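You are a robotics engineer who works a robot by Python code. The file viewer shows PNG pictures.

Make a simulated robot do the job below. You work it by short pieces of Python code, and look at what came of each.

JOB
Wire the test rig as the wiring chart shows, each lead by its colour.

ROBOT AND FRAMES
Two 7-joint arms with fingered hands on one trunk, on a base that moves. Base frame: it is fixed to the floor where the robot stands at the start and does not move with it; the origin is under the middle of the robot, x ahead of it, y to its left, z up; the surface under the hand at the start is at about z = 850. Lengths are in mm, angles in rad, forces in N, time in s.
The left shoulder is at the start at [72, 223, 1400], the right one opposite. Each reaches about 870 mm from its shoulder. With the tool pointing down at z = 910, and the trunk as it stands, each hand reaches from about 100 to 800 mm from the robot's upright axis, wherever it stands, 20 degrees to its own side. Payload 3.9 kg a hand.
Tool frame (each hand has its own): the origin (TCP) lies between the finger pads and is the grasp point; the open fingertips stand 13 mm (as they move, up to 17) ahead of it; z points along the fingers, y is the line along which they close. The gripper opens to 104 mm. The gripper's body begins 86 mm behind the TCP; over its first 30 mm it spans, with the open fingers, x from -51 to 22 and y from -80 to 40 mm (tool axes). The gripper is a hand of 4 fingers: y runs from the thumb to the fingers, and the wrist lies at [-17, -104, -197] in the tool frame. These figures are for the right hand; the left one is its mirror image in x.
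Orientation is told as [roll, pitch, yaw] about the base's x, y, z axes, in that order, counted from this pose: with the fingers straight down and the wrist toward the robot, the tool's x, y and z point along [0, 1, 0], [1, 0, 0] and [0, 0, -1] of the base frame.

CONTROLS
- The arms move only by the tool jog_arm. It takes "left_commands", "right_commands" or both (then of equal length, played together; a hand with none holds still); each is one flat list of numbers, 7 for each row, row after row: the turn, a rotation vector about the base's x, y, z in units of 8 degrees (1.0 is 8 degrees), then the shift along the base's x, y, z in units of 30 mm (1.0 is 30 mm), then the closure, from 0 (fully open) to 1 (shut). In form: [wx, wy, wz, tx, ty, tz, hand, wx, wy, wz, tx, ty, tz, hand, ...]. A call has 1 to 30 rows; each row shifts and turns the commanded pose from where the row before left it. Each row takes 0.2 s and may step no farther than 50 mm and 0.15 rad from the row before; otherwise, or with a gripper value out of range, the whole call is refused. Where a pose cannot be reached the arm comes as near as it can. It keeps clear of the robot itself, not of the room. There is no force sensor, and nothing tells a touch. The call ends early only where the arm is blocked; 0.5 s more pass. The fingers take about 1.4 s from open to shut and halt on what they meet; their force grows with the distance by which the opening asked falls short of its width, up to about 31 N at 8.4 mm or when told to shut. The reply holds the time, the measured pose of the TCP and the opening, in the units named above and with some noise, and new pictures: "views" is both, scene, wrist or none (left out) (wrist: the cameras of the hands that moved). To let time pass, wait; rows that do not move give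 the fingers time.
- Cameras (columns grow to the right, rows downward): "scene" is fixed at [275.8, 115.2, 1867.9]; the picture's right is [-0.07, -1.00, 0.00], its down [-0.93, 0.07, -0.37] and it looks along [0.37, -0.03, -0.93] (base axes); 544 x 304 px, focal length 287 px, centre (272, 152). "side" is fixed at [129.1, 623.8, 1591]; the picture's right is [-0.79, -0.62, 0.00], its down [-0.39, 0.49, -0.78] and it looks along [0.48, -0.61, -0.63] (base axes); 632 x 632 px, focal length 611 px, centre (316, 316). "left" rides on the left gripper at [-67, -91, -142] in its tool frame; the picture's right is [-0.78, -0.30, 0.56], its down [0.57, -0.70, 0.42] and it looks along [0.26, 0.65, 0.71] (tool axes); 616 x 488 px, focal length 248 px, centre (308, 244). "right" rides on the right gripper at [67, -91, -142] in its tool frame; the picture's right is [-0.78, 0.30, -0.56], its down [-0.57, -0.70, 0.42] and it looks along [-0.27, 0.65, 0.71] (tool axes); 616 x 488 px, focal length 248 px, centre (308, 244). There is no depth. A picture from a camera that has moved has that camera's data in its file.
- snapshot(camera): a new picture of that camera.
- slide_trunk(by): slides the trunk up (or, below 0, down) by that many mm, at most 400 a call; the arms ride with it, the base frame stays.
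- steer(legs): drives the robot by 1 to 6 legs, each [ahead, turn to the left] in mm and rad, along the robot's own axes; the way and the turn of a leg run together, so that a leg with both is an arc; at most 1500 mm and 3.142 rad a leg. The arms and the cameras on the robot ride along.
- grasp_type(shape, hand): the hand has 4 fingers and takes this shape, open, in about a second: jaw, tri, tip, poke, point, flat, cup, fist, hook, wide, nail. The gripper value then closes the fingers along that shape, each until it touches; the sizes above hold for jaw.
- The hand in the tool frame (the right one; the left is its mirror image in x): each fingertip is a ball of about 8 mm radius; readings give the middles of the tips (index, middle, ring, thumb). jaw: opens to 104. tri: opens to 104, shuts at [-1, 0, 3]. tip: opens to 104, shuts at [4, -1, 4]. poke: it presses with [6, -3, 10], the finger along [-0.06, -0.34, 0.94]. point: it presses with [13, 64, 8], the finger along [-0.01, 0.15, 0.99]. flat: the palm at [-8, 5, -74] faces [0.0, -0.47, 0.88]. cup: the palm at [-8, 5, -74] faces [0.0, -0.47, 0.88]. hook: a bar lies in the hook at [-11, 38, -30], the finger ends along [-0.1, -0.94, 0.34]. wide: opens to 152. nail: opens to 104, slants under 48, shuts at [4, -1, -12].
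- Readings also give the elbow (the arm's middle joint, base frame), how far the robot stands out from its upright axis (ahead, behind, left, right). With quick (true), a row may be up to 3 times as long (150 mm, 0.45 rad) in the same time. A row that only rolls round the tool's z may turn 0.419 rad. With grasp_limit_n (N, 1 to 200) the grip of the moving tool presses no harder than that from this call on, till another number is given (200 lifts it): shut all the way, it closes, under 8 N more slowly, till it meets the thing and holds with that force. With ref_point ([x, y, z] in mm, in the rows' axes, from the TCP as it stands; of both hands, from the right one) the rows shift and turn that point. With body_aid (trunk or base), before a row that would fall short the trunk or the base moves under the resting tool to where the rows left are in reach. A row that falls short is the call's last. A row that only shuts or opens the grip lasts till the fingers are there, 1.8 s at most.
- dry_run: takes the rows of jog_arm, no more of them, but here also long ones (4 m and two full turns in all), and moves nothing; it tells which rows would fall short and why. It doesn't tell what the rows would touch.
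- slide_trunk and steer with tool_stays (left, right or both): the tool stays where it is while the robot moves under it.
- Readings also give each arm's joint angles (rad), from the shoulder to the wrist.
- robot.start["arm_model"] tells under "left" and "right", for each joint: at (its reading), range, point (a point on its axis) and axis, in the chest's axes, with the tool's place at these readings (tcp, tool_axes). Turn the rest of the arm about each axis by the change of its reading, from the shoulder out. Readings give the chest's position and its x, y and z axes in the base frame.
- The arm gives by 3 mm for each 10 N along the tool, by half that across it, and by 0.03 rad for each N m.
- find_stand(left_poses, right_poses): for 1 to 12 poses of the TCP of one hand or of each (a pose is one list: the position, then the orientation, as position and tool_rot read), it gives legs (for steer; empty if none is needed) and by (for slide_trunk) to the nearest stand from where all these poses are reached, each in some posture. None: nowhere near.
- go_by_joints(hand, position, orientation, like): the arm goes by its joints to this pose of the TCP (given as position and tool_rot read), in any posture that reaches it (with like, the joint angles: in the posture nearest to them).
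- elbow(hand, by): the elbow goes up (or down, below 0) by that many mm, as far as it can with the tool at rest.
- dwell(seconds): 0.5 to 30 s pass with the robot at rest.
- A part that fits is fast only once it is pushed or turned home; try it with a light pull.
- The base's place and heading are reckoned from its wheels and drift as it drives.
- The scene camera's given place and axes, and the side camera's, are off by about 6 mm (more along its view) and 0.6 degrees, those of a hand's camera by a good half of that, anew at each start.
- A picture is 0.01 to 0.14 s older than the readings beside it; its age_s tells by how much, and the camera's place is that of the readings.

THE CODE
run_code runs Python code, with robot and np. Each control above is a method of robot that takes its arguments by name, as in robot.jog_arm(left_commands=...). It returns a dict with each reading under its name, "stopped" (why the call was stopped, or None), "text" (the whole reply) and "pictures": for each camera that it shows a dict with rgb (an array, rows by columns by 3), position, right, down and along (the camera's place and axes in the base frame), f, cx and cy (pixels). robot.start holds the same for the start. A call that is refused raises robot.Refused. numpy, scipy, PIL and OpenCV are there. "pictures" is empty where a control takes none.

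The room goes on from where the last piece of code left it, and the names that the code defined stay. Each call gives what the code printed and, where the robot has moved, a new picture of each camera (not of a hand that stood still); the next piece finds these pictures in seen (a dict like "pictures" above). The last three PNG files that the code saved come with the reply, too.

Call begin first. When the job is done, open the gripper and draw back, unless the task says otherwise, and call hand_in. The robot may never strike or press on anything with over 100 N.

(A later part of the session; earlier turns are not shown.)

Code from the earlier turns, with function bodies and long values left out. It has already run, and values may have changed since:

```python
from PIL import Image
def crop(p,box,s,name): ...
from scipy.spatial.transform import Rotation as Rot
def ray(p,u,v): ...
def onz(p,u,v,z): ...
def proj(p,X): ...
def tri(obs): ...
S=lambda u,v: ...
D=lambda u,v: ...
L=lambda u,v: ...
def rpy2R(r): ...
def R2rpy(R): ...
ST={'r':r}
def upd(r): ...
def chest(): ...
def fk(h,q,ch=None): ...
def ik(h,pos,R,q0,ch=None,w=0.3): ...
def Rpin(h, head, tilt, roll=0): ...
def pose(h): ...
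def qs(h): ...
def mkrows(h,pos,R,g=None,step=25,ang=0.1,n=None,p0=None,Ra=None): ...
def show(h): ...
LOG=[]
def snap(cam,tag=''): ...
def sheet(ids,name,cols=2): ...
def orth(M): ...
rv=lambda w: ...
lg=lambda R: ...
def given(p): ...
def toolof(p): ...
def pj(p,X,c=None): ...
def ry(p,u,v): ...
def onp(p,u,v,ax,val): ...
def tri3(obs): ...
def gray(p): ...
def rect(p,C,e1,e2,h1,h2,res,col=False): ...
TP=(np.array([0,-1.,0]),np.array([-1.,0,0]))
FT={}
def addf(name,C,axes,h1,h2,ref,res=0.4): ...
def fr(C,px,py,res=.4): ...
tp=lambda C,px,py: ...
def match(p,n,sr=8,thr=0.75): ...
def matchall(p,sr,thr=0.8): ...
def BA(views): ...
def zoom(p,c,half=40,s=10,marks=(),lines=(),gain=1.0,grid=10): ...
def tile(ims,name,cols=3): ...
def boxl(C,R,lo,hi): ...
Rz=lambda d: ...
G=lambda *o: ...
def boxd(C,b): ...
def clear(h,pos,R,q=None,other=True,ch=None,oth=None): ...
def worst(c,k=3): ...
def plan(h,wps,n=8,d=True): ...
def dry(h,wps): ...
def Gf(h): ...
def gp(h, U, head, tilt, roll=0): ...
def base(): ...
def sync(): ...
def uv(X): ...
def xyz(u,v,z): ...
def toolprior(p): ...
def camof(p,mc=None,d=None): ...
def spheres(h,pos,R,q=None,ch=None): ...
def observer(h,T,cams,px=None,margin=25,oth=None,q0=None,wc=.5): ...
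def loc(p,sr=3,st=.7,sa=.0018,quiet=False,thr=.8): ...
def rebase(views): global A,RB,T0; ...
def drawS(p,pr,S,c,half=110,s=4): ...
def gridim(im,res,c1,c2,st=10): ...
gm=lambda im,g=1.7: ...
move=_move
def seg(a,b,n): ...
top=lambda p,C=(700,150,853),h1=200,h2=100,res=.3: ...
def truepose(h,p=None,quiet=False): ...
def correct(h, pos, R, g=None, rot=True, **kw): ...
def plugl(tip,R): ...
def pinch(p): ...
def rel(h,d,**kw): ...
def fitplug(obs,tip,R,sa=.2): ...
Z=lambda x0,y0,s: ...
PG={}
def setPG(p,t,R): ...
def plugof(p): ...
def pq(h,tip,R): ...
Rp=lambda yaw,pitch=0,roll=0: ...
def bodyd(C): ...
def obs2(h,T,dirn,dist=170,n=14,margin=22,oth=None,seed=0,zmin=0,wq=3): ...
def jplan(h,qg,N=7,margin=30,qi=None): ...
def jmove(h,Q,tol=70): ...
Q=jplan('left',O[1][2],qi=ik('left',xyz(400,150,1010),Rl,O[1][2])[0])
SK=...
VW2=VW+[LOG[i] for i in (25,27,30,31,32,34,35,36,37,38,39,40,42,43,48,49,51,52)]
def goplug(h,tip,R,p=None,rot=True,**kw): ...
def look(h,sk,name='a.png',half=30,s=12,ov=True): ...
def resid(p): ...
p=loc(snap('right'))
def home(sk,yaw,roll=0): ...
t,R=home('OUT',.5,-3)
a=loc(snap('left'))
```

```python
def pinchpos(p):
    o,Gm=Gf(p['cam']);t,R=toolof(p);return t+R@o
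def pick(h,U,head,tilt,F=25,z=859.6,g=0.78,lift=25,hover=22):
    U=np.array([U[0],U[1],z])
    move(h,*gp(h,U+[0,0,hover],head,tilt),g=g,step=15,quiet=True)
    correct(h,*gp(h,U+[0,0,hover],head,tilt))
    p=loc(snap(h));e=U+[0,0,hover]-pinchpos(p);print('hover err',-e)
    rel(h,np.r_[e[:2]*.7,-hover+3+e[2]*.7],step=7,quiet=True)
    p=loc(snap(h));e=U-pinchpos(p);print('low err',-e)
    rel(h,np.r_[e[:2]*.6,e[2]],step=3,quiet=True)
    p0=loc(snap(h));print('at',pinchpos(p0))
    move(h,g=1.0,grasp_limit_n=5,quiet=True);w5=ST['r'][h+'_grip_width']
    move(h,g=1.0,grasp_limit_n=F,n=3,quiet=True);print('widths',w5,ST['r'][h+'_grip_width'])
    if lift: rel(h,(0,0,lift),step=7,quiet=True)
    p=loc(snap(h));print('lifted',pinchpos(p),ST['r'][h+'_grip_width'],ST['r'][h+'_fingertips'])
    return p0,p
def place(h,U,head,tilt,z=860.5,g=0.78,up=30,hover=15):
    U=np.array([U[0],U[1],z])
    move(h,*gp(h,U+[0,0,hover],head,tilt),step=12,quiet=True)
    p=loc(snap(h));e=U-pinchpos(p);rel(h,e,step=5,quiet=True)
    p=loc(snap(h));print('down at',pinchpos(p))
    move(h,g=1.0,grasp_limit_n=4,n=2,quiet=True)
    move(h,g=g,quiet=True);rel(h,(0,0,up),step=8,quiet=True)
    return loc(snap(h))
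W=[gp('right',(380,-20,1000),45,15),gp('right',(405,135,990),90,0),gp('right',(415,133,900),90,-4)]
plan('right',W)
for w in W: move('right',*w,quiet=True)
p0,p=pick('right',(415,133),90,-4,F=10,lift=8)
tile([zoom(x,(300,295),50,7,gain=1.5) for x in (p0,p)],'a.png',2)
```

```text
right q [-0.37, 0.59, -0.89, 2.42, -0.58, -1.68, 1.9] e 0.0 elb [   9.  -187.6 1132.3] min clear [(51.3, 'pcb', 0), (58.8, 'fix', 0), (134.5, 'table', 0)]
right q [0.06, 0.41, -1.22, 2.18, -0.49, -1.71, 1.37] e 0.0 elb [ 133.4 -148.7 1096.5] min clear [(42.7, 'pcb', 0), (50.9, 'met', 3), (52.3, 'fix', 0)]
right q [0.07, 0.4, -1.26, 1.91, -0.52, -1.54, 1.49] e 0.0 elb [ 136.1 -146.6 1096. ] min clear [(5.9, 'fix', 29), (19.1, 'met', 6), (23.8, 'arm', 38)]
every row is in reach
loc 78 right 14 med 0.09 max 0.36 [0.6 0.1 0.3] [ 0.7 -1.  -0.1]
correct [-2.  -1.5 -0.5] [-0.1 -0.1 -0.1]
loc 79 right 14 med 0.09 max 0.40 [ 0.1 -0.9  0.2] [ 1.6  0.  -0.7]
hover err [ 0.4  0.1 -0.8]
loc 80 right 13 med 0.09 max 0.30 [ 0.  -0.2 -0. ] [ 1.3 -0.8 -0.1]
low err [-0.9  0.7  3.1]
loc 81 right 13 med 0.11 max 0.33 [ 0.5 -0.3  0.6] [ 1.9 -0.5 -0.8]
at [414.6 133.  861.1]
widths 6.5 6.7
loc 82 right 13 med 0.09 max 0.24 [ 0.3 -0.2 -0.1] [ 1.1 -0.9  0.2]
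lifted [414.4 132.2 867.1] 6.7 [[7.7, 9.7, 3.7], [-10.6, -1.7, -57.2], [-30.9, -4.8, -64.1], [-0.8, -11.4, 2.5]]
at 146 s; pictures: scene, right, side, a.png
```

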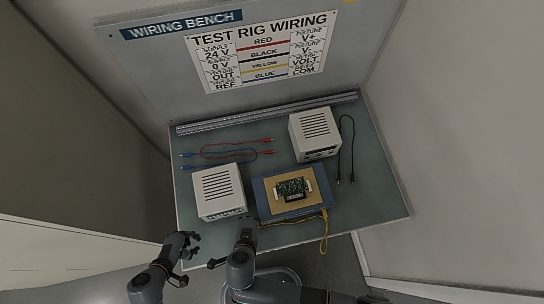

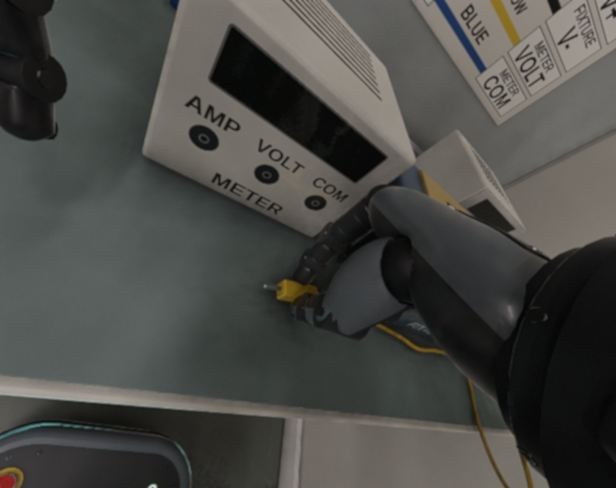

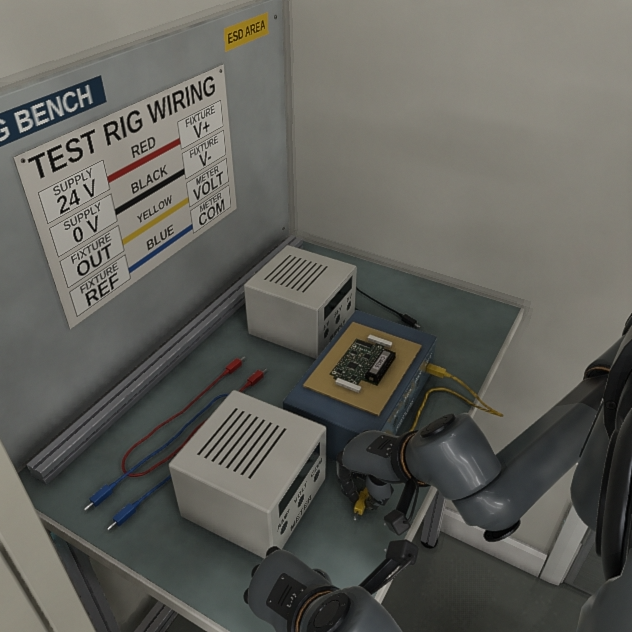

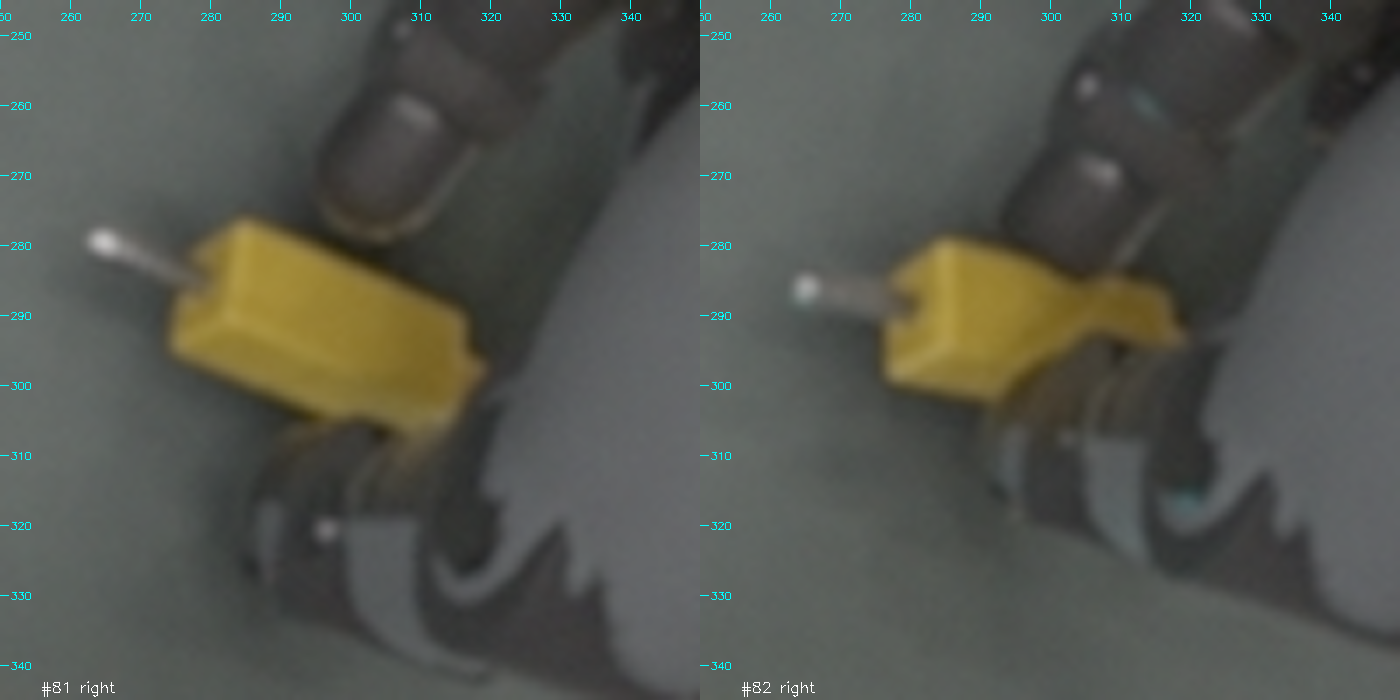

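```python
def othat(h,U,head,tilt,roll,U2=None):
    p_,R_=gp(h,U,head,tilt,roll);q,e=ik(h,p_,R_,qs(h));C,r=spheres(h,p_,R_,q)
    if U2 is not None:
        p_,R_=gp(h,U2,head,tilt,roll);q,e=ik(h,p_,R_,q);C2,r2=spheres(h,p_,R_,q);C=np.vstack([C,C2]);r=np.r_[r,r2]
    print('q',q.round(2).tolist(),round(e));return C,r
oth=othat('right',(460,188,896),-6,25,30,(425,188,896))
O=obs2('left',(472,188,892),(-.45,.85,.25),oth=oth,margin=28)
```

```text
q [-0.36, -0.22, -0.9, 1.7, -0.61, -1.58, 2.78] 0
0 cost 16 cam [384. 328. 966.] px [502.  81.] tcp [551. 330. 894.] toolz [ 0.5 -0.  -0.9] q [-0.11, 0.94, -0.77, 1.72, -1.19, -0.29, 1.71] [(27.6, 'table', 1), (28.0, 'met', 6), (47.0, 'cab', 37)]
1 cost 23 cam [381. 342. 961.] px [493.  88.] tcp [552. 330. 904.] toolz [ 0.5 -0.1 -0.8] q [-0.2, 0.88, -0.53, 1.71, -1.97, -0.09, 2.36] [(28.0, 'met', 6), (36.6, 'table', 1), (40.6, 'cab', 37)]
2 cost 24 cam [382. 347. 976.] px [466.  96.] tcp [543. 331. 894.] toolz [ 0.4 -0.1 -0.9] q [-0.24, 0.82, -0.64, 1.82, -0.43, -0.18, 0.75] [(27.9, 'met', 6), (27.9, 'table', 1), (28.1, 'cab', 37)]
3 cost 25 cam [364. 334. 968.] px [506.  76.] tcp [545. 330. 956.] toolz [ 0.7  0.1 -0.7] q [0.09, 1.18, -1.1, 1.87, -1.39, -0.7, 1.76] [(28.2, 'met', 5), (74.4, 'cab', 36), (88.6, 'table', 1)]
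at 146 s; pictures: none, as the robot has not moved
```

```python
Q=jplan('left',O[3][2],N=4)
```

```text
[440. 310. 906.] elb [ 143.  643. 1233.] [(30.0, 'met', 4), (33.1, 'arm', 38)]
  [470. 322. 913.] elb [ 159.  643. 1233.] [(30.3, 'met', 3), (30.4, 'arm', 38)]
  [499. 330. 925.] elb [ 174.  643. 1234.] [(31.0, 'arm', 38), (32.2, 'met', 6)]
  [524. 333. 939.] elb [ 189.  642. 1235.] [(30.0, 'met', 6), (38.6, 'arm', 38)]
  [545. 330. 956.] elb [ 204.  640. 1237.] [(28.2, 'met', 5), (53.4, 'arm', 38)]
every row is in reach
at 146 s; pictures: scene, side
```

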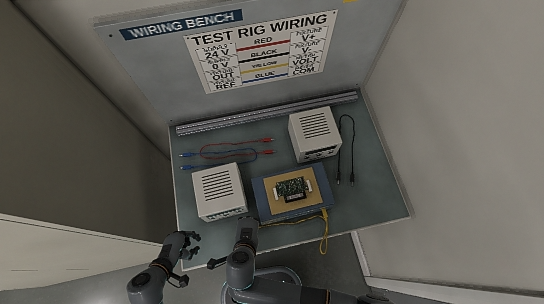

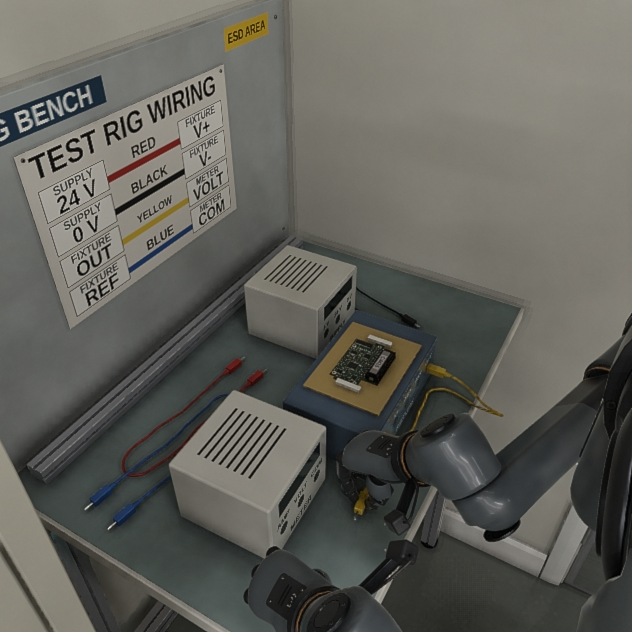

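```python
jmove('left',Q)
W=[gp('right',(405,145,872),70,-4),gp('right',(400,155,872),50,-4),gp('right',(400,155,860),50,-4)]
plan('right',W)
```

```text
left uvz [544.4 327.7 954.7] err [ 0.4 -1.8 -1.6] rot err [ 0.1 -0.3 -0.4] w 10.5 elb [ 167.1  632.3 1213.4] q [-0.079, 1.084, -0.878, 1.852, -1.497, -0.572, 1.744] stop None
right q [-0.03, 0.17, -1.2, 1.68, -0.64, -1.67, 1.71] e 0.0 elb [ 114.4  -80.9 1081.3] min clear [(1.7, 'fix', 29), (10.1, 'table', 1), (22.1, 'met', 6)]
right q [-0.05, -0.02, -1.13, 1.51, -0.67, -1.84, 1.92] e 0.0 elb [ 114.   -25.3 1082.3] min clear [(14.0, 'table', 0), (19.9, 'fix', 29), (29.7, 'arm', 38)]
right q [-0.05, -0.02, -1.13, 1.48, -0.67, -1.81, 1.94] e 0.0 elb [ 114.7  -24.9 1082.3] min clear [(2.0, 'table', 0), (28.5, 'arm', 38), (34.3, 'fix', 23)]
every row is in reach
at 151 s; pictures: scene, left, side
```

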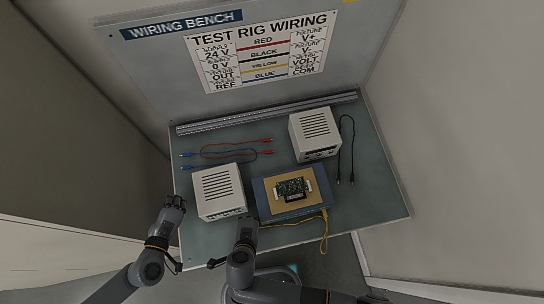

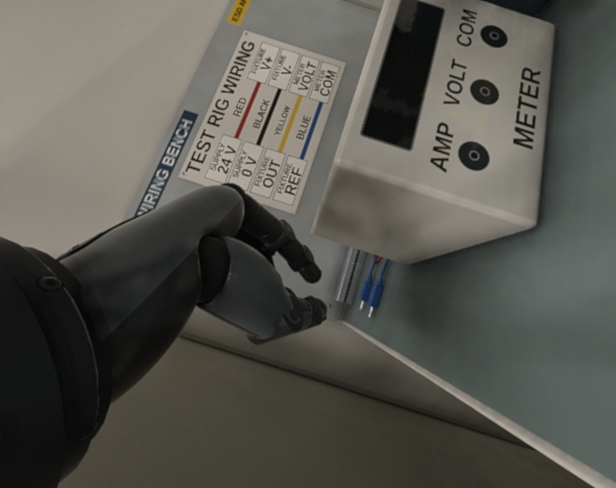

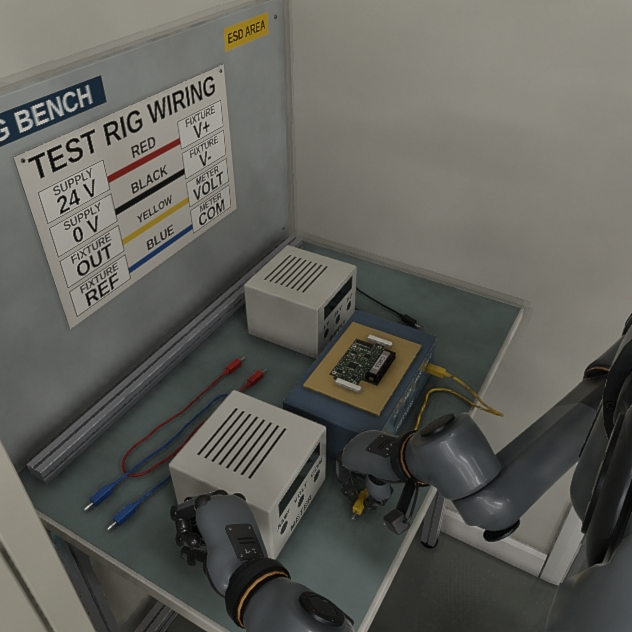

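```python
rel('right',(-8,12,3),step=6,quiet=True)
move('right',*W[0],step=10,quiet=True)
p=place('right',(400,155),52,-4,z=861,up=25,hover=10)
move('right',*gp('right',(395,165,900),55,25),quiet=True);p=loc(snap('right'))
Image.fromarray(top(p,(400,155,862),70,60,.15)).save('a.png')
```

```text
loc 83 right 11 med 0.17 max 0.45 [-0.4 -0.9  0. ] [ 0.1 -2.5 -1. ]
loc 84 right 9 med 0.16 max 0.28 [1.  0.4 0.3] [1.3 0.3 0.1]
down at [400.7 155.4 861.1]
loc 85 right 10 med 0.18 max 0.43 [-0.   0.2  0.2] [ 1.  -1.9  1.1]
loc 86 right 22 med 0.09 max 0.60 [0.5 0.7 0.1] [1.8 0.3 0.7]
at 161 s; pictures: scene, right, side, a.png
```

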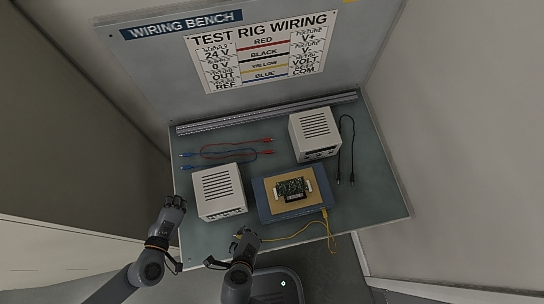

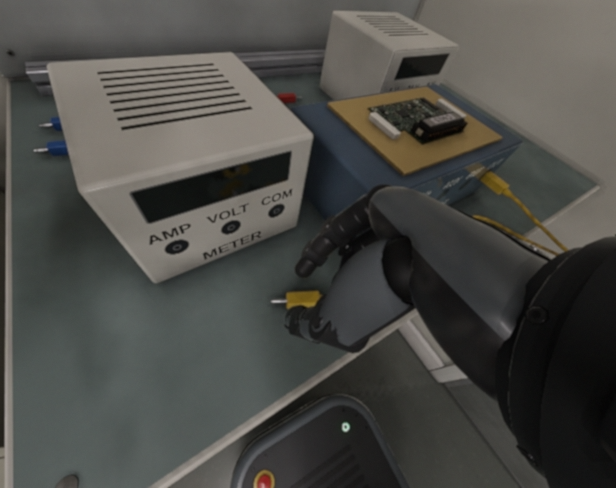

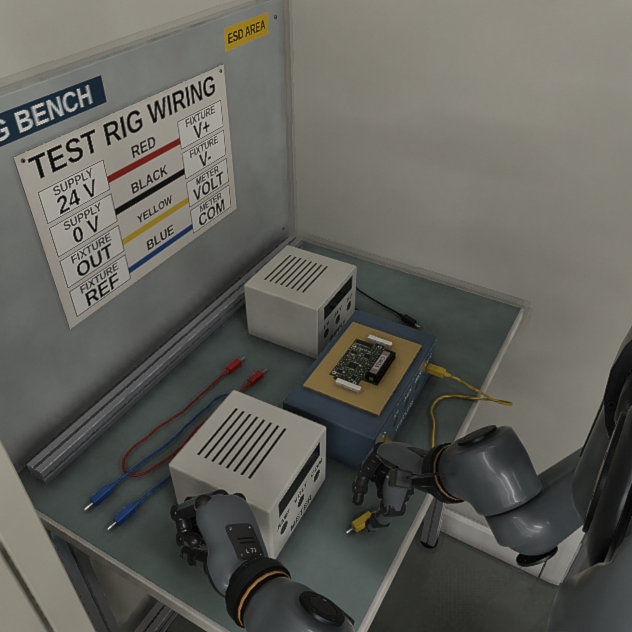

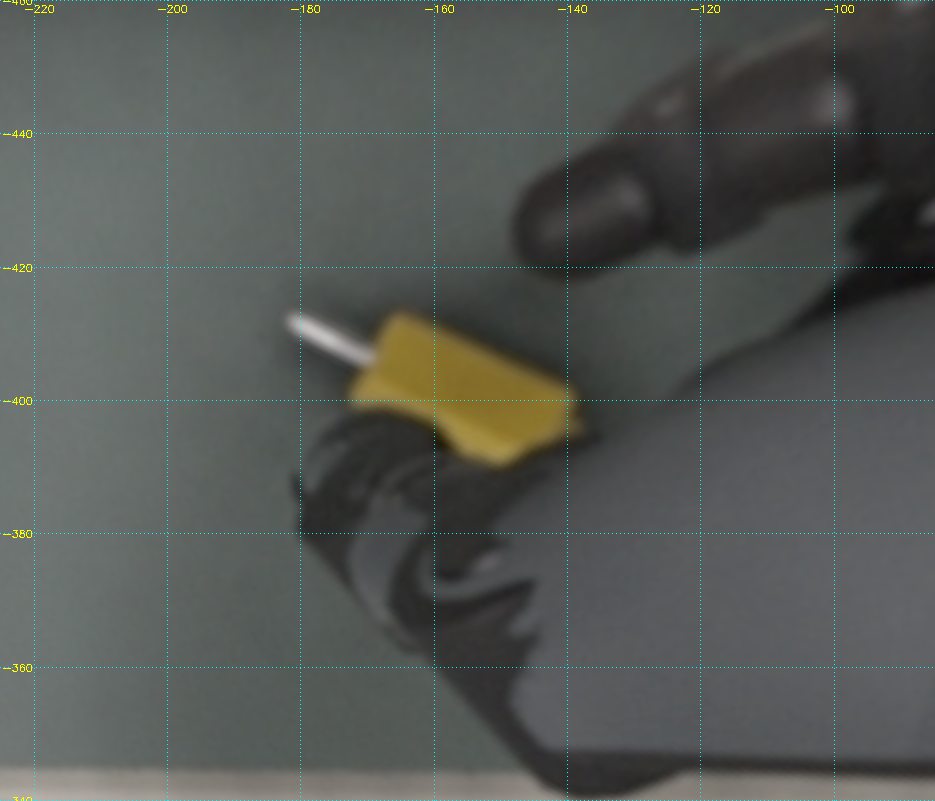

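```python
PG0=PG['right']
p0,p=pick('right',(400.3,151.2),58,25,F=25,lift=30)
t,R=plugof(p);print(t,Rot.from_matrix(R).as_euler('xyz',degrees=True))
tile([zoom(p0,(300,295),50,7,gain=1.5),zoom(p,(300,295),50,7,gain=1.5,lines=plugl(t,R))],'a.png',2)
W=[pq('right',(440,185,897),Rp(25,0,12)),pq('right',(463,187.3,893),Rp(1.6,0,25))]
plan('right',W)
```

```text
loc 87 right 24 med 0.11 max 1.01 [ 0.1 -0.5  0.1] [ 0.4  0.7 -0.6]
correct [-0.3 -0.6 -0.2] [-0.2  0.1  0. ]
loc 88 right 23 med 0.11 max 0.81 [ 0.8 -0.1 -0.3] [ 1.5 -0.1 -0.3]
hover err [ 0.8  1.2 -0.1]
loc 89 right 18 med 0.14 max 0.51 [ 0.2  0.3 -0.2] [ 0.8  0.4 -0.5]
low err [ 0.5 -0.6  2.9]
loc 90 right 17 med 0.13 max 0.39 [ 0.8 -0.2  0. ] [ 0.3 -0.2  0.1]
at [401.  151.5 860.5]
widths 10.0 6.6
loc 91 right 22 med 0.09 max 0.66 [0.2 0.  0.3] [-0.3  0.   0.1]
lifted [400.8 151.8 889.2] 6.4 [[7.6, 9.5, 3.0], [-11.0, -2.0, -58.2], [-30.2, -4.0, -65.0], [0.5, -12.9, 3.3]]
[413.9 179.3 884.5] [-4.3 -0.7 62.3]
right q [-0.26, -0.05, -1.0, 1.75, -0.63, -1.66, 2.42] e 0.0 elb [  58.2  -12.5 1088.4] min clear [(21.0, 'fix', 8), (32.6, 'table', 0), (50.9, 'met', 6)]
right q [-0.3, -0.23, -0.86, 1.69, -0.56, -1.64, 2.67] e 0.0 elb [  61.5   37.4 1100.3] min clear [(30.9, 'fix', 8), (31.7, 'table', 0), (37.1, 'met', 1)]
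every row is in reach
at 168 s; pictures: scene, right, side, a.png
```

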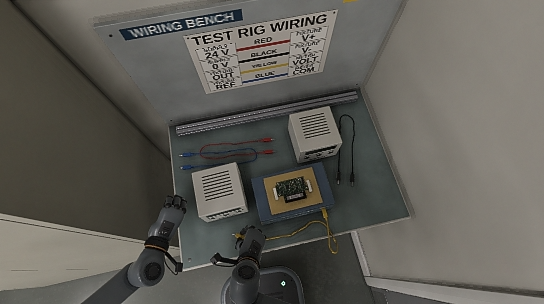

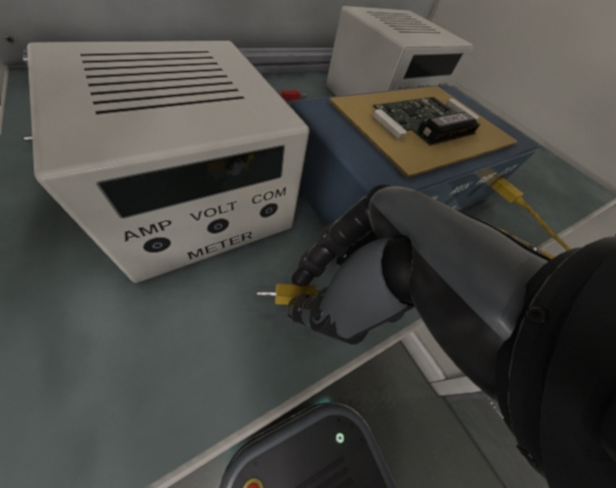

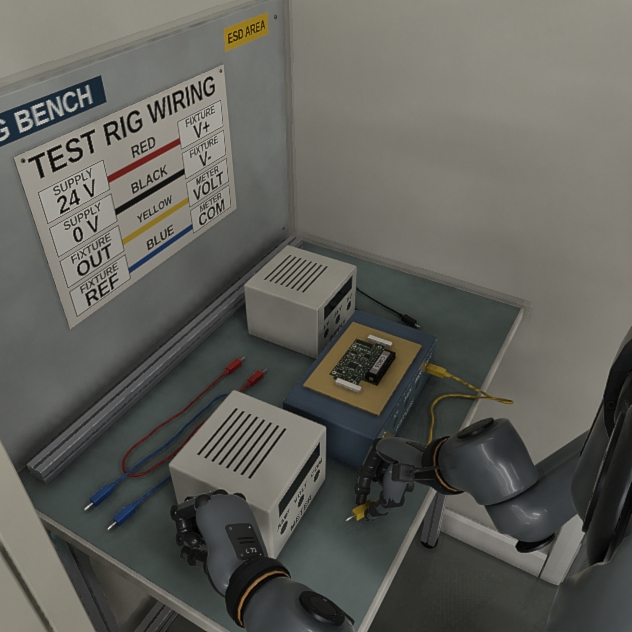

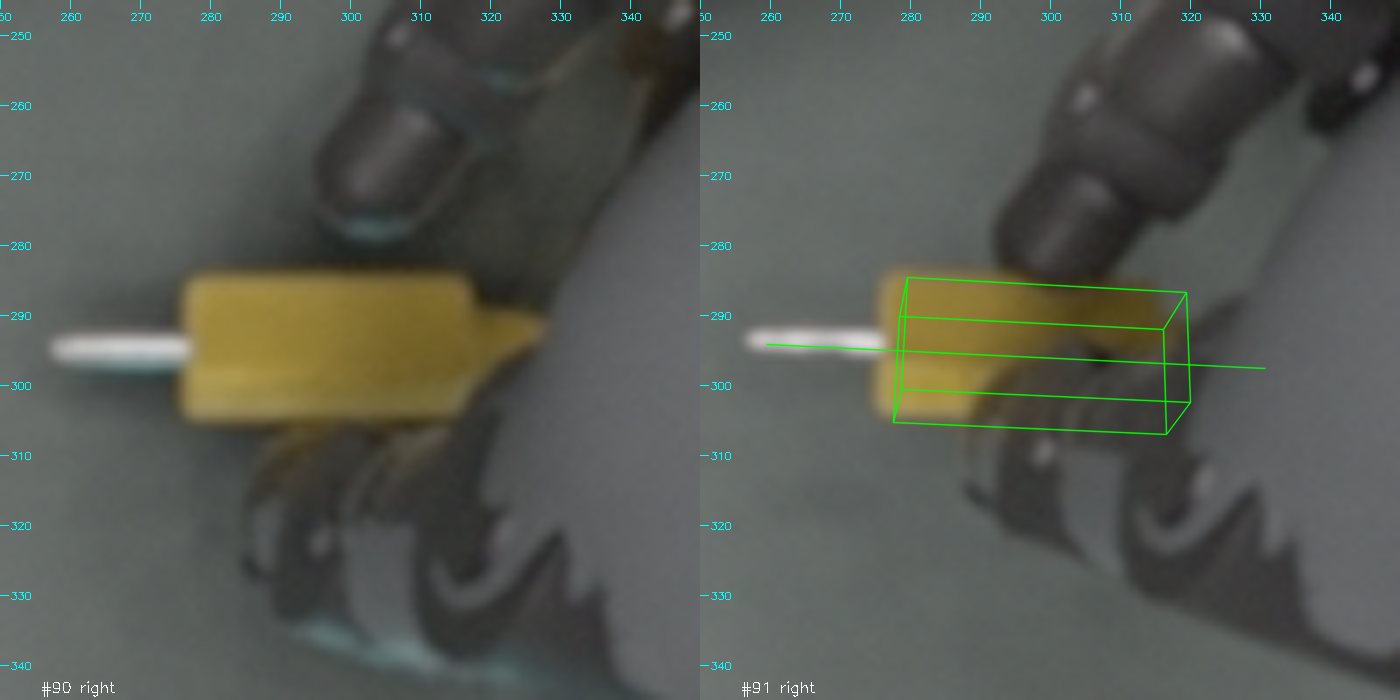

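```python
for w in W: move('right',*w,step=12)
a,p=look('right','VOLT',half=45,s=8)
```

```text
right uvz [410.  168.7 903.3] err [1.  1.  0.1] rot err [-0.1 -0.   0.2] w 6.4 elb [  61.6  -18.8 1087.3] q [-0.239, -0.031, -1.012, 1.758, -0.613, -1.676, 2.436] stop None
right uvz [428.  184.2 897.1] err [ 0.1  1.6 -1.5] rot err [ 0.1  0.  -0.1] w 5.3 elb [ 101.4  -26.5 1083.3] q [-0.106, -0.03, -0.983, 1.745, -0.3, -1.742, 2.897] stop None
loc 92 left 18 med 0.05 max 0.44 [-0.2  1.1  1.2] [-1.3 -0.8  0.6]
loc 93 right 3 med 0.25 max 0.31 [-0.3  1.1  0.6] [ 1.  -1.5 -2.2]
tip [463.3 189.8 892.6] tip-socket [-15.4   2.    0.1] rpy [25.1 -0.1  1.4] w 5.3
at 172 s; pictures: scene, right, side, a.png
```

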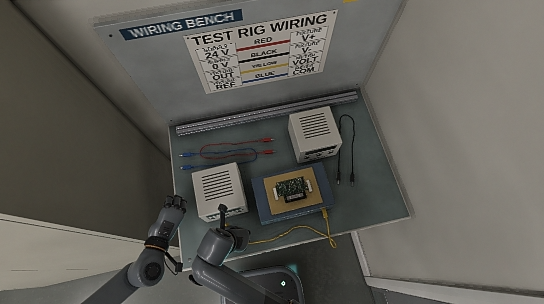

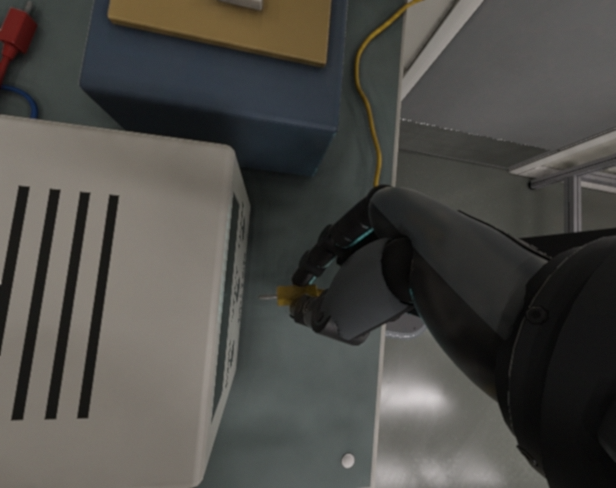

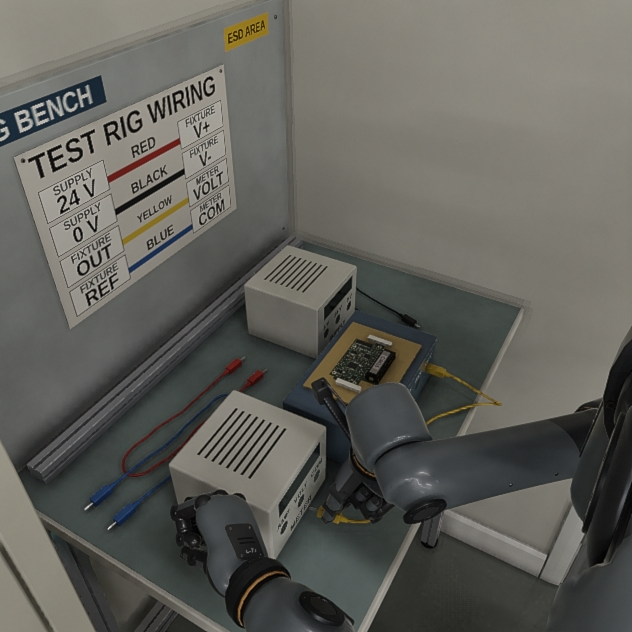

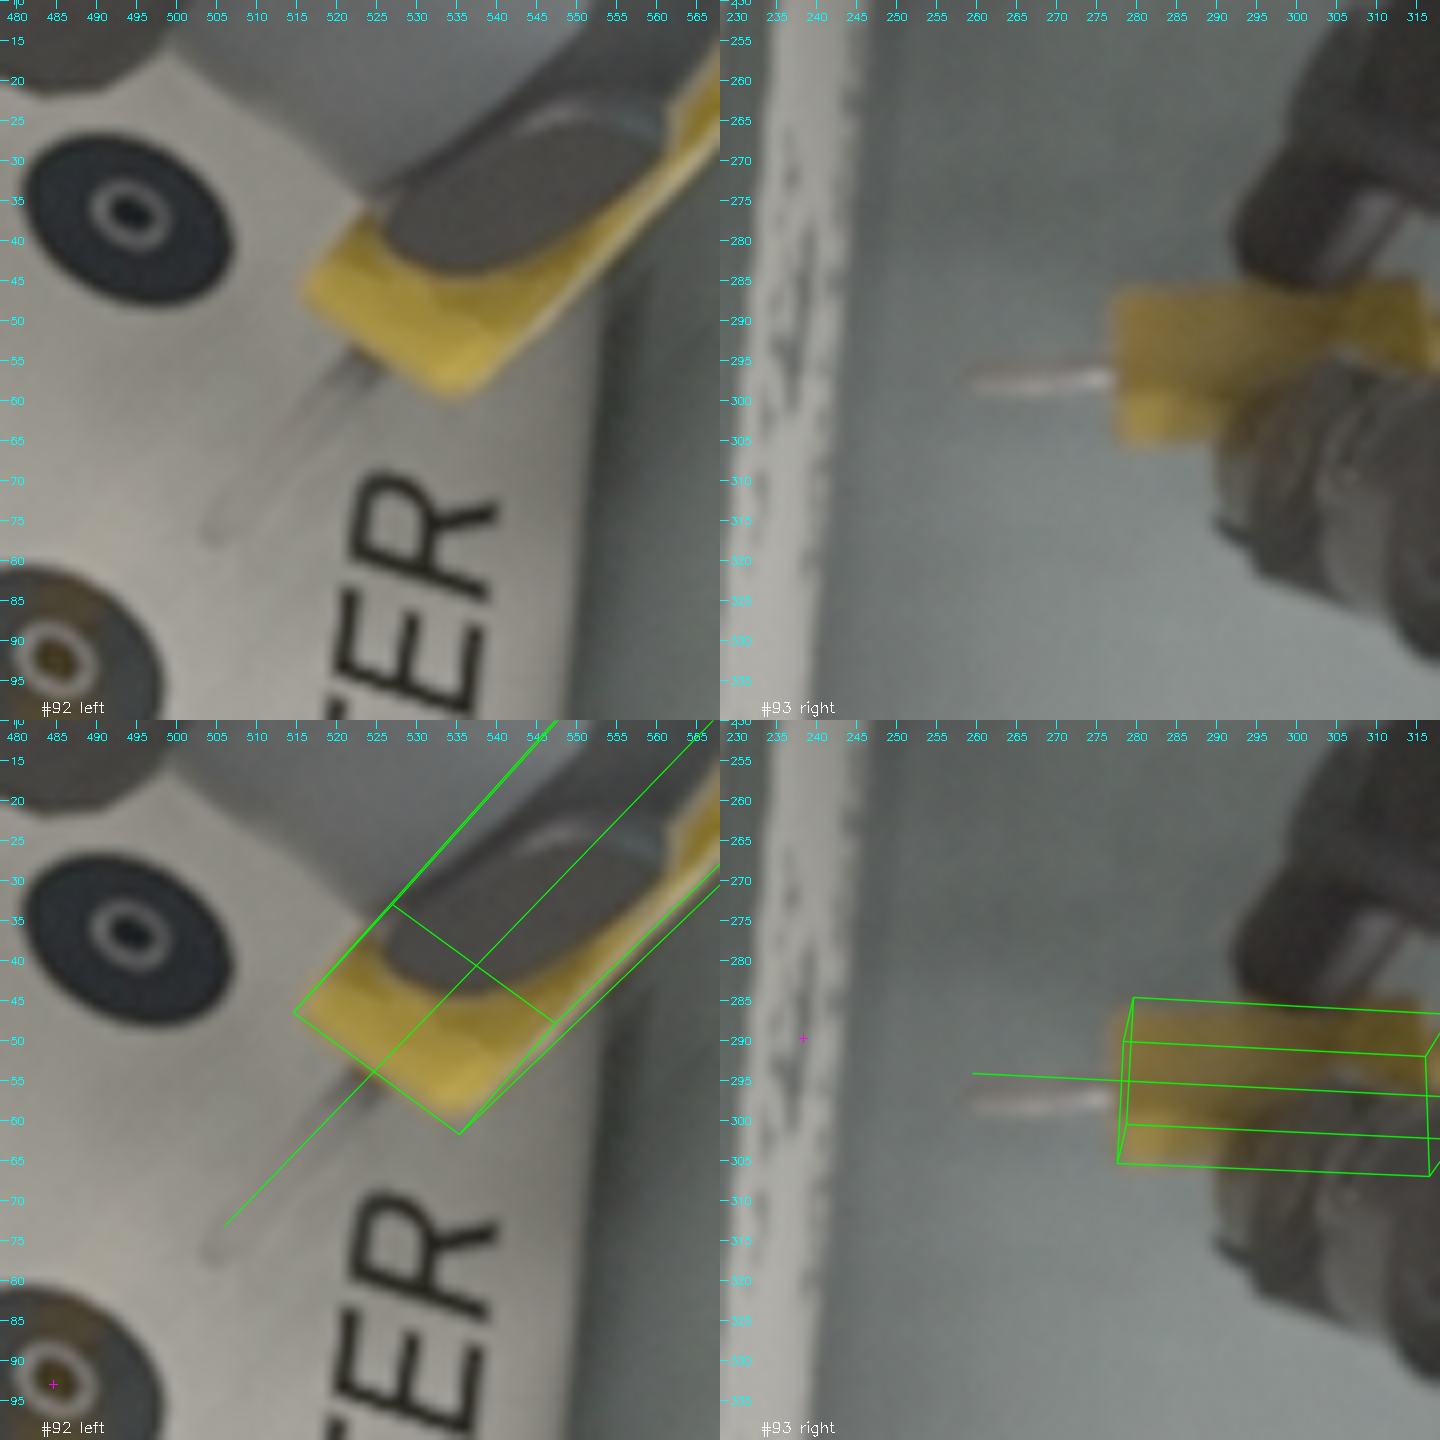

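```python
t,R=plugof(p)
t,R=fitplug([(a,'tip',503.3,78),(a,'flt',515.5,47),(a,'flb',535.3,60.7),(p,'tip',258.5,297.9),(p,'base',277.5,296.9),(p,'frt',277.5,286),(p,'rrt',316,284.5),(p,'flb',278,306.3)],t,R,sa=.1)
setPG(p,t,R)
plan('right',[pq('right',SK['VOLT']+Rz(1.6)@[-8,0,0],Rp(1.6,0,38)),pq('right',SK['VOLT']+Rz(1.6)@[15,0,0],Rp(1.6,0,38))])
goplug('right',SK['VOLT']+Rz(1.6)@[-8,0,0],Rp(1.6,0,38),p);show('right')
a,p=look('right','VOLT',half=36,s=10)
```

```text
plug tip [463.8 192.5 893.2] roll,pitch(down+),yaw [26.7 -2.1  8.2] res [[0.1, -0.3], [-0.2, 0.2], [-0.1, 1.0], [-0.1, 0.2], [0.1, -0.3], [0.3, 0.5], [0.7, -0.8], [0.2, 0.2]]
right q [-0.16, -0.05, -0.86, 1.81, -0.17, -1.67, 2.89] e 0.0 elb [  88.2  -16.8 1083.4] min clear [(26.9, 'table', 3), (28.6, 'met', 1), (32.1, 'fix', 10)]
right q [-0.1, -0.08, -0.82, 1.75, -0.14, -1.67, 2.88] e 0.0 elb [ 108.4  -11.5 1083.2] min clear [(5.6, 'met', 1), (24.2, 'fix', 10), (26.9, 'table', 3)]
every row is in reach
step [ 6.6 -2.   0.1] [11.   3.1 -6.4]
right uvz [434.3 183.  898.7] err [-0.3  2.4  0.1] rot err [-0.1 -0.2  0.3] w 8.6 elb [  95.1  -23.7 1080.2] q [-0.147, -0.026, -0.88, 1.819, -0.152, -1.677, 2.909] stop None
loc 94 left 17 med 0.04 max 0.46 [-0.2  1.1  1.1] [-0.9 -1.3  0.8]
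loc 95 right 2 med 0.09 max 0.11 [0.2 1.5 0.5] [ 0.  -0.3 -1.7]
tip [470.7 188.  893.1] tip-socket [-8.   0.3  0.6] rpy [37.7 -0.2  2. ] w 8.6
at 176 s; pictures: scene, right, side, a.png
```

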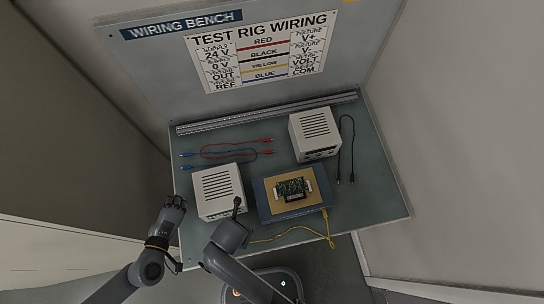

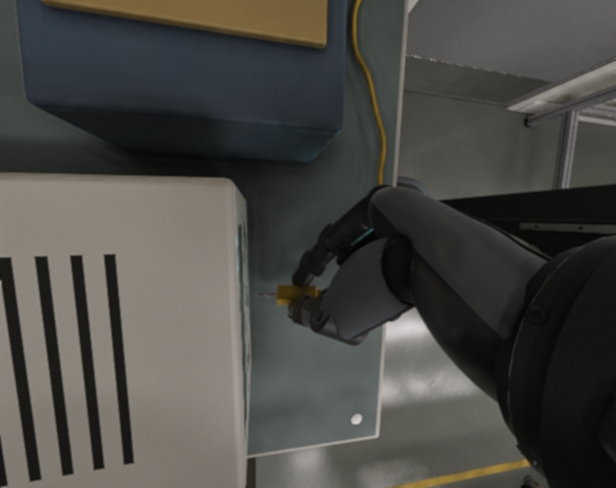

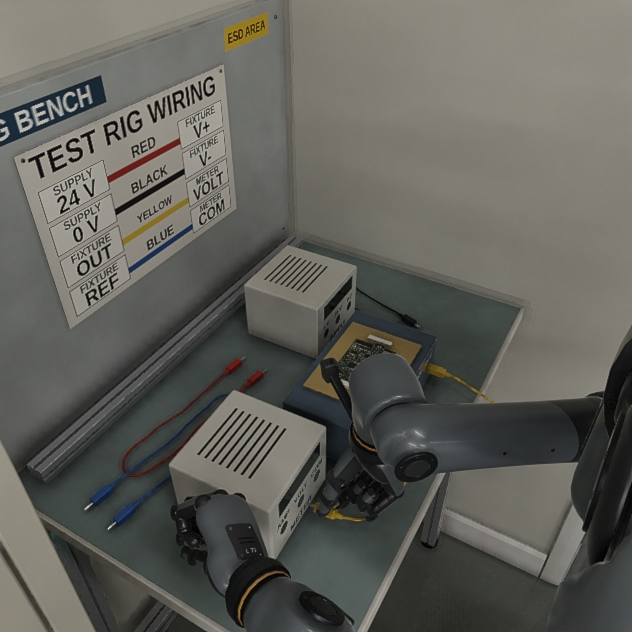

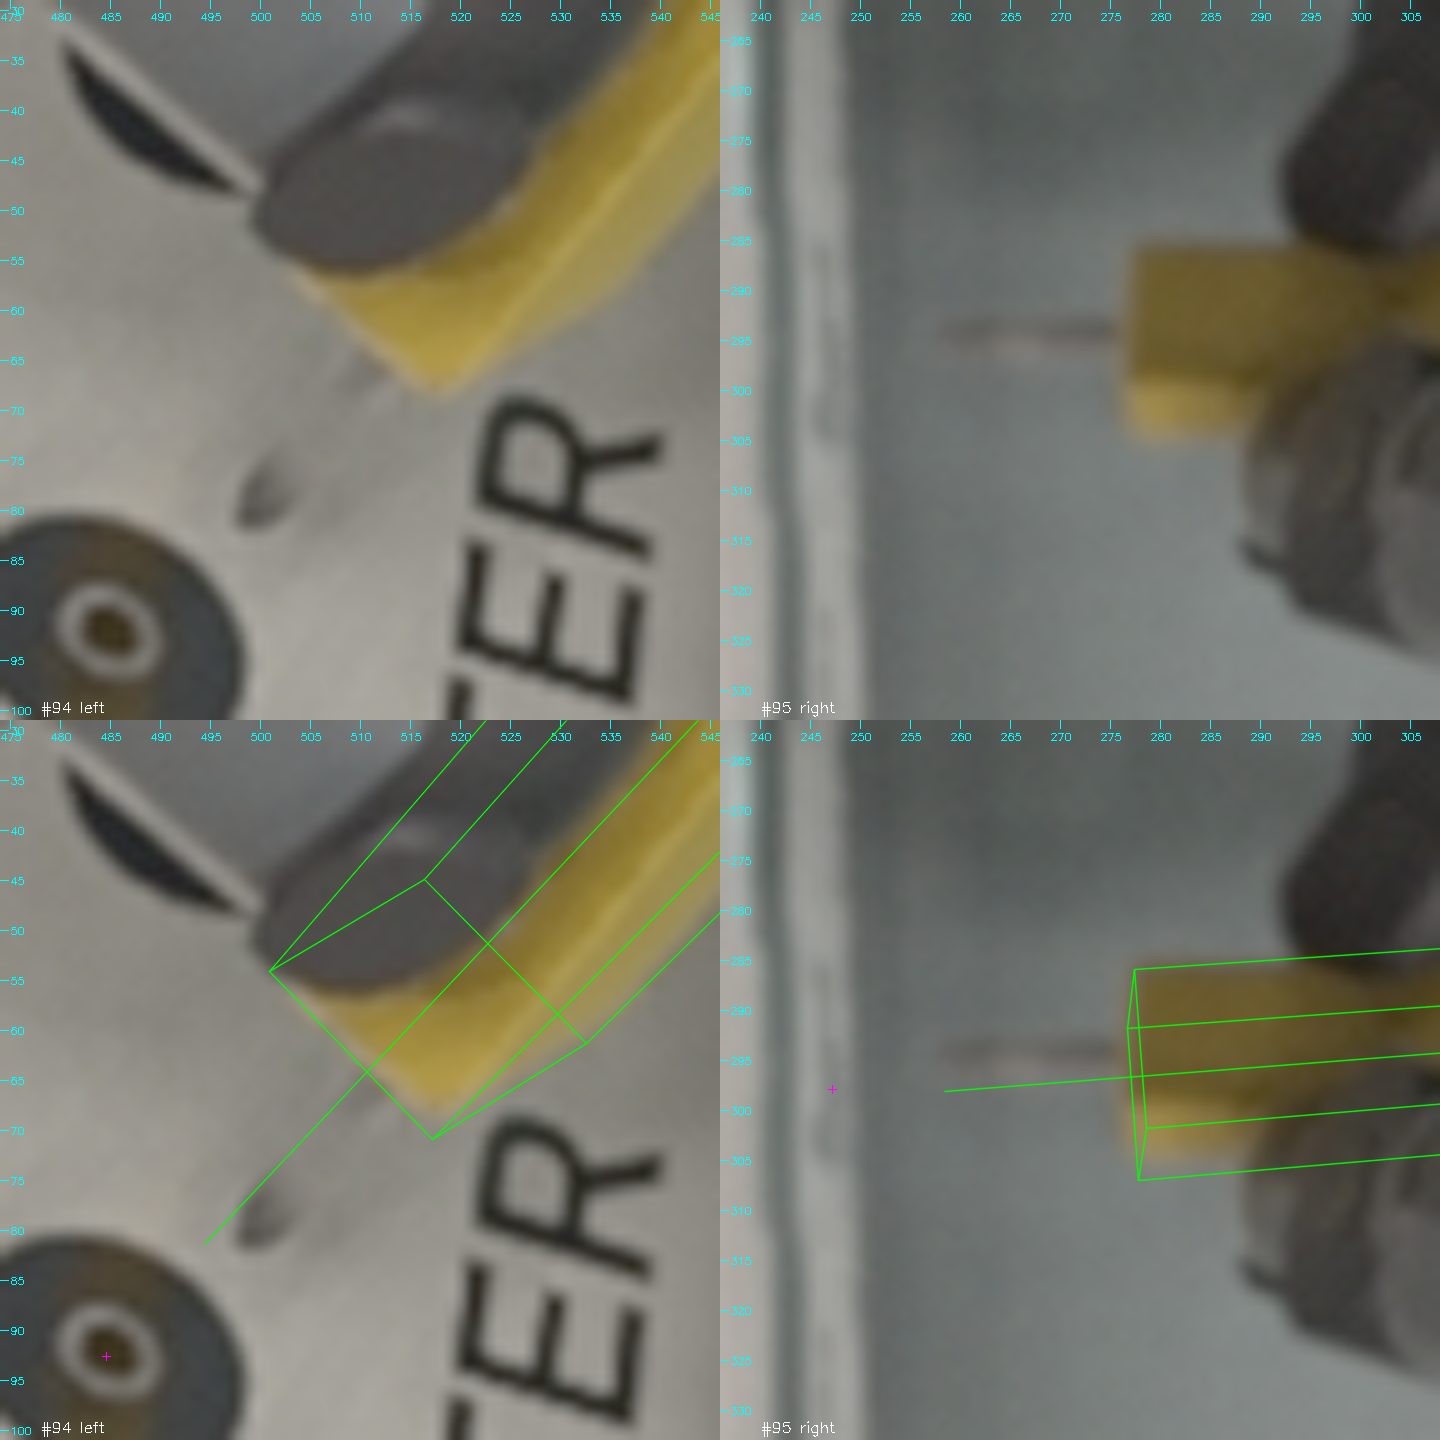

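```python
def addslots(pre,ref,c0,c1,c2,c3):
    # slot-end patches between the corner patches already mapped
    for side,(A_,B_) in enumerate(((c3,c0),(c2,c1))):
        a_,b_=FT[A_]['X'],FT[B_]['X']
        for k in range(4):
            X=a_+(b_-a_)*(k*22-3)/71.;n='%s_s%d%d'%(pre,side,k);addf(n,X,TP,10,9,ref);FT[n]['ok']=True
addslots('m',12,'m_t0','m_t1','m_t2','m_t3')
addslots('s',35,'s_t0','s_t1','s_t2','s_t3')
VW3=VW2+[LOG[i] for i in (75,76,77,86,88,92,93,95)]
for v_ in VW3: matchall(v_,2.5)
import io,contextlib
with contextlib.redirect_stdout(io.StringIO()) as f_: BA(VW3)
print(f_.getvalue()[-520:])
print([(n,FT[n]['X']) for n in ('m_VOLT','m_COM','f_OUT','f_REF','f_V+','f_V-','s_24V','s_0V')])
a=loc(LOG[94]);p=loc(LOG[95]);t,R=plugof(p)
t,R=fitplug([(a,'tip',497.7,81.8),(a,'flb',517.5,69.3),(p,'tip',258,294.3),(p,'base',276.5,294.5),(p,'frt',277.5,285),(p,'flb',277,305.3),(p,'rrt',316,285.8)],t,R,sa=.1)
setPG(p,t,R)
goplug('right',SK['VOLT']+Rz(1.6)@[-4,0,0],Rp(1.6,0,38),p);show('right')
a,p=look('right','VOLT',half=36,s=10)
```

```text
.06 max 0.20 [0.  0.8 0.2] [-0.8 -0.3 -0.4]
86 right 30 med 0.07 max 0.52 [0.5 0.5 0.1] [1.3 0.4 0.7]
88 right 31 med 0.06 max 0.72 [ 0.8 -0.3 -0.3] [ 1.   0.  -0.4]
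92 left 18 med 0.06 max 0.30 [-0.5  0.7  0.9] [-1.4 -0.4  0.7]
93 right 6 med 0.07 max 0.37 [-0.4  0.6  0.5] [ 0.4 -1.  -1.7]
95 right 5 med 0.04 max 0.14 [0.  0.9 0.3] [-0.3 -0.3 -0.7]
left [-2.8 -2.9 -1.9] [0.21, 0.04, -0.23]
right [ 1.8 -2.6 -2.9] [-0.09, 0.12, 0.15]
side [ 2.9 -1.   2.1] [-0.01, 0.03, 0.2]
scene [-2.  -5.4 -6.2] [0.55, 0.12, 0.12]

[('m_VOLT', array([478.5, 187.8, 892. ])), ('m_COM', array([479.8, 142.5, 892.3])), ('f_OUT', array([ 425.4, -135.4,  891.3])), ('f_REF', array([424.8, -90.2, 891.6])), ('f_V+', array([423.8,  -0.2, 892. ])), ('f_V-', array([423.6,  44.8, 891.8])), ('s_24V', array([ 613.2, -174.5,  891.5])), ('s_0V', array([ 613.3, -219.7,  891.9]))]
loc 94 left 17 med 0.04 max 0.30 [-0.6  0.7  0.9] [-1.1 -0.8  0.8]
loc 95 right 5 med 0.05 max 0.10 [0.  0.9 0.3] [-0.4 -0.4 -0.9]
plug tip [471.2 186.  890.3] roll,pitch(down+),yaw [37.2  7.3 -0.4] res [[0.3, -0.6], [-0.1, 0.6], [-0.6, 0.5], [-0.0, 0.4], [-0.5, -0.2], [-0.2, -0.5], [0.7, -0.7]]
step [ 2.9  0.2 -2.6] [ 0.9 -7.3  2. ]
right uvz [438.2 182.9 894.9] err [ 0.7  2.3 -1.1] rot err [-0.  -0.2  0.2] w 8.0 elb [  78.   -43.6 1081.8] q [-0.185, 0.044, -0.923, 1.847, -0.215, -1.525, 2.915] stop None
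loc 96 left 17 med 0.05 max 0.30 [-0.6  0.6  1. ] [-0.9 -1.   0.9]
loc 97 right 7 med 0.04 max 0.14 [0.2 0.5 0.5] [ 0.3 -0.3 -2.7]
tip [475.1 187.5 892.2] tip-socket [-3.6 -0.2 -0.2] rpy [38.1  0.1  1.4] w 8.0
at 178 s; pictures: scene, right, side, a.png
```

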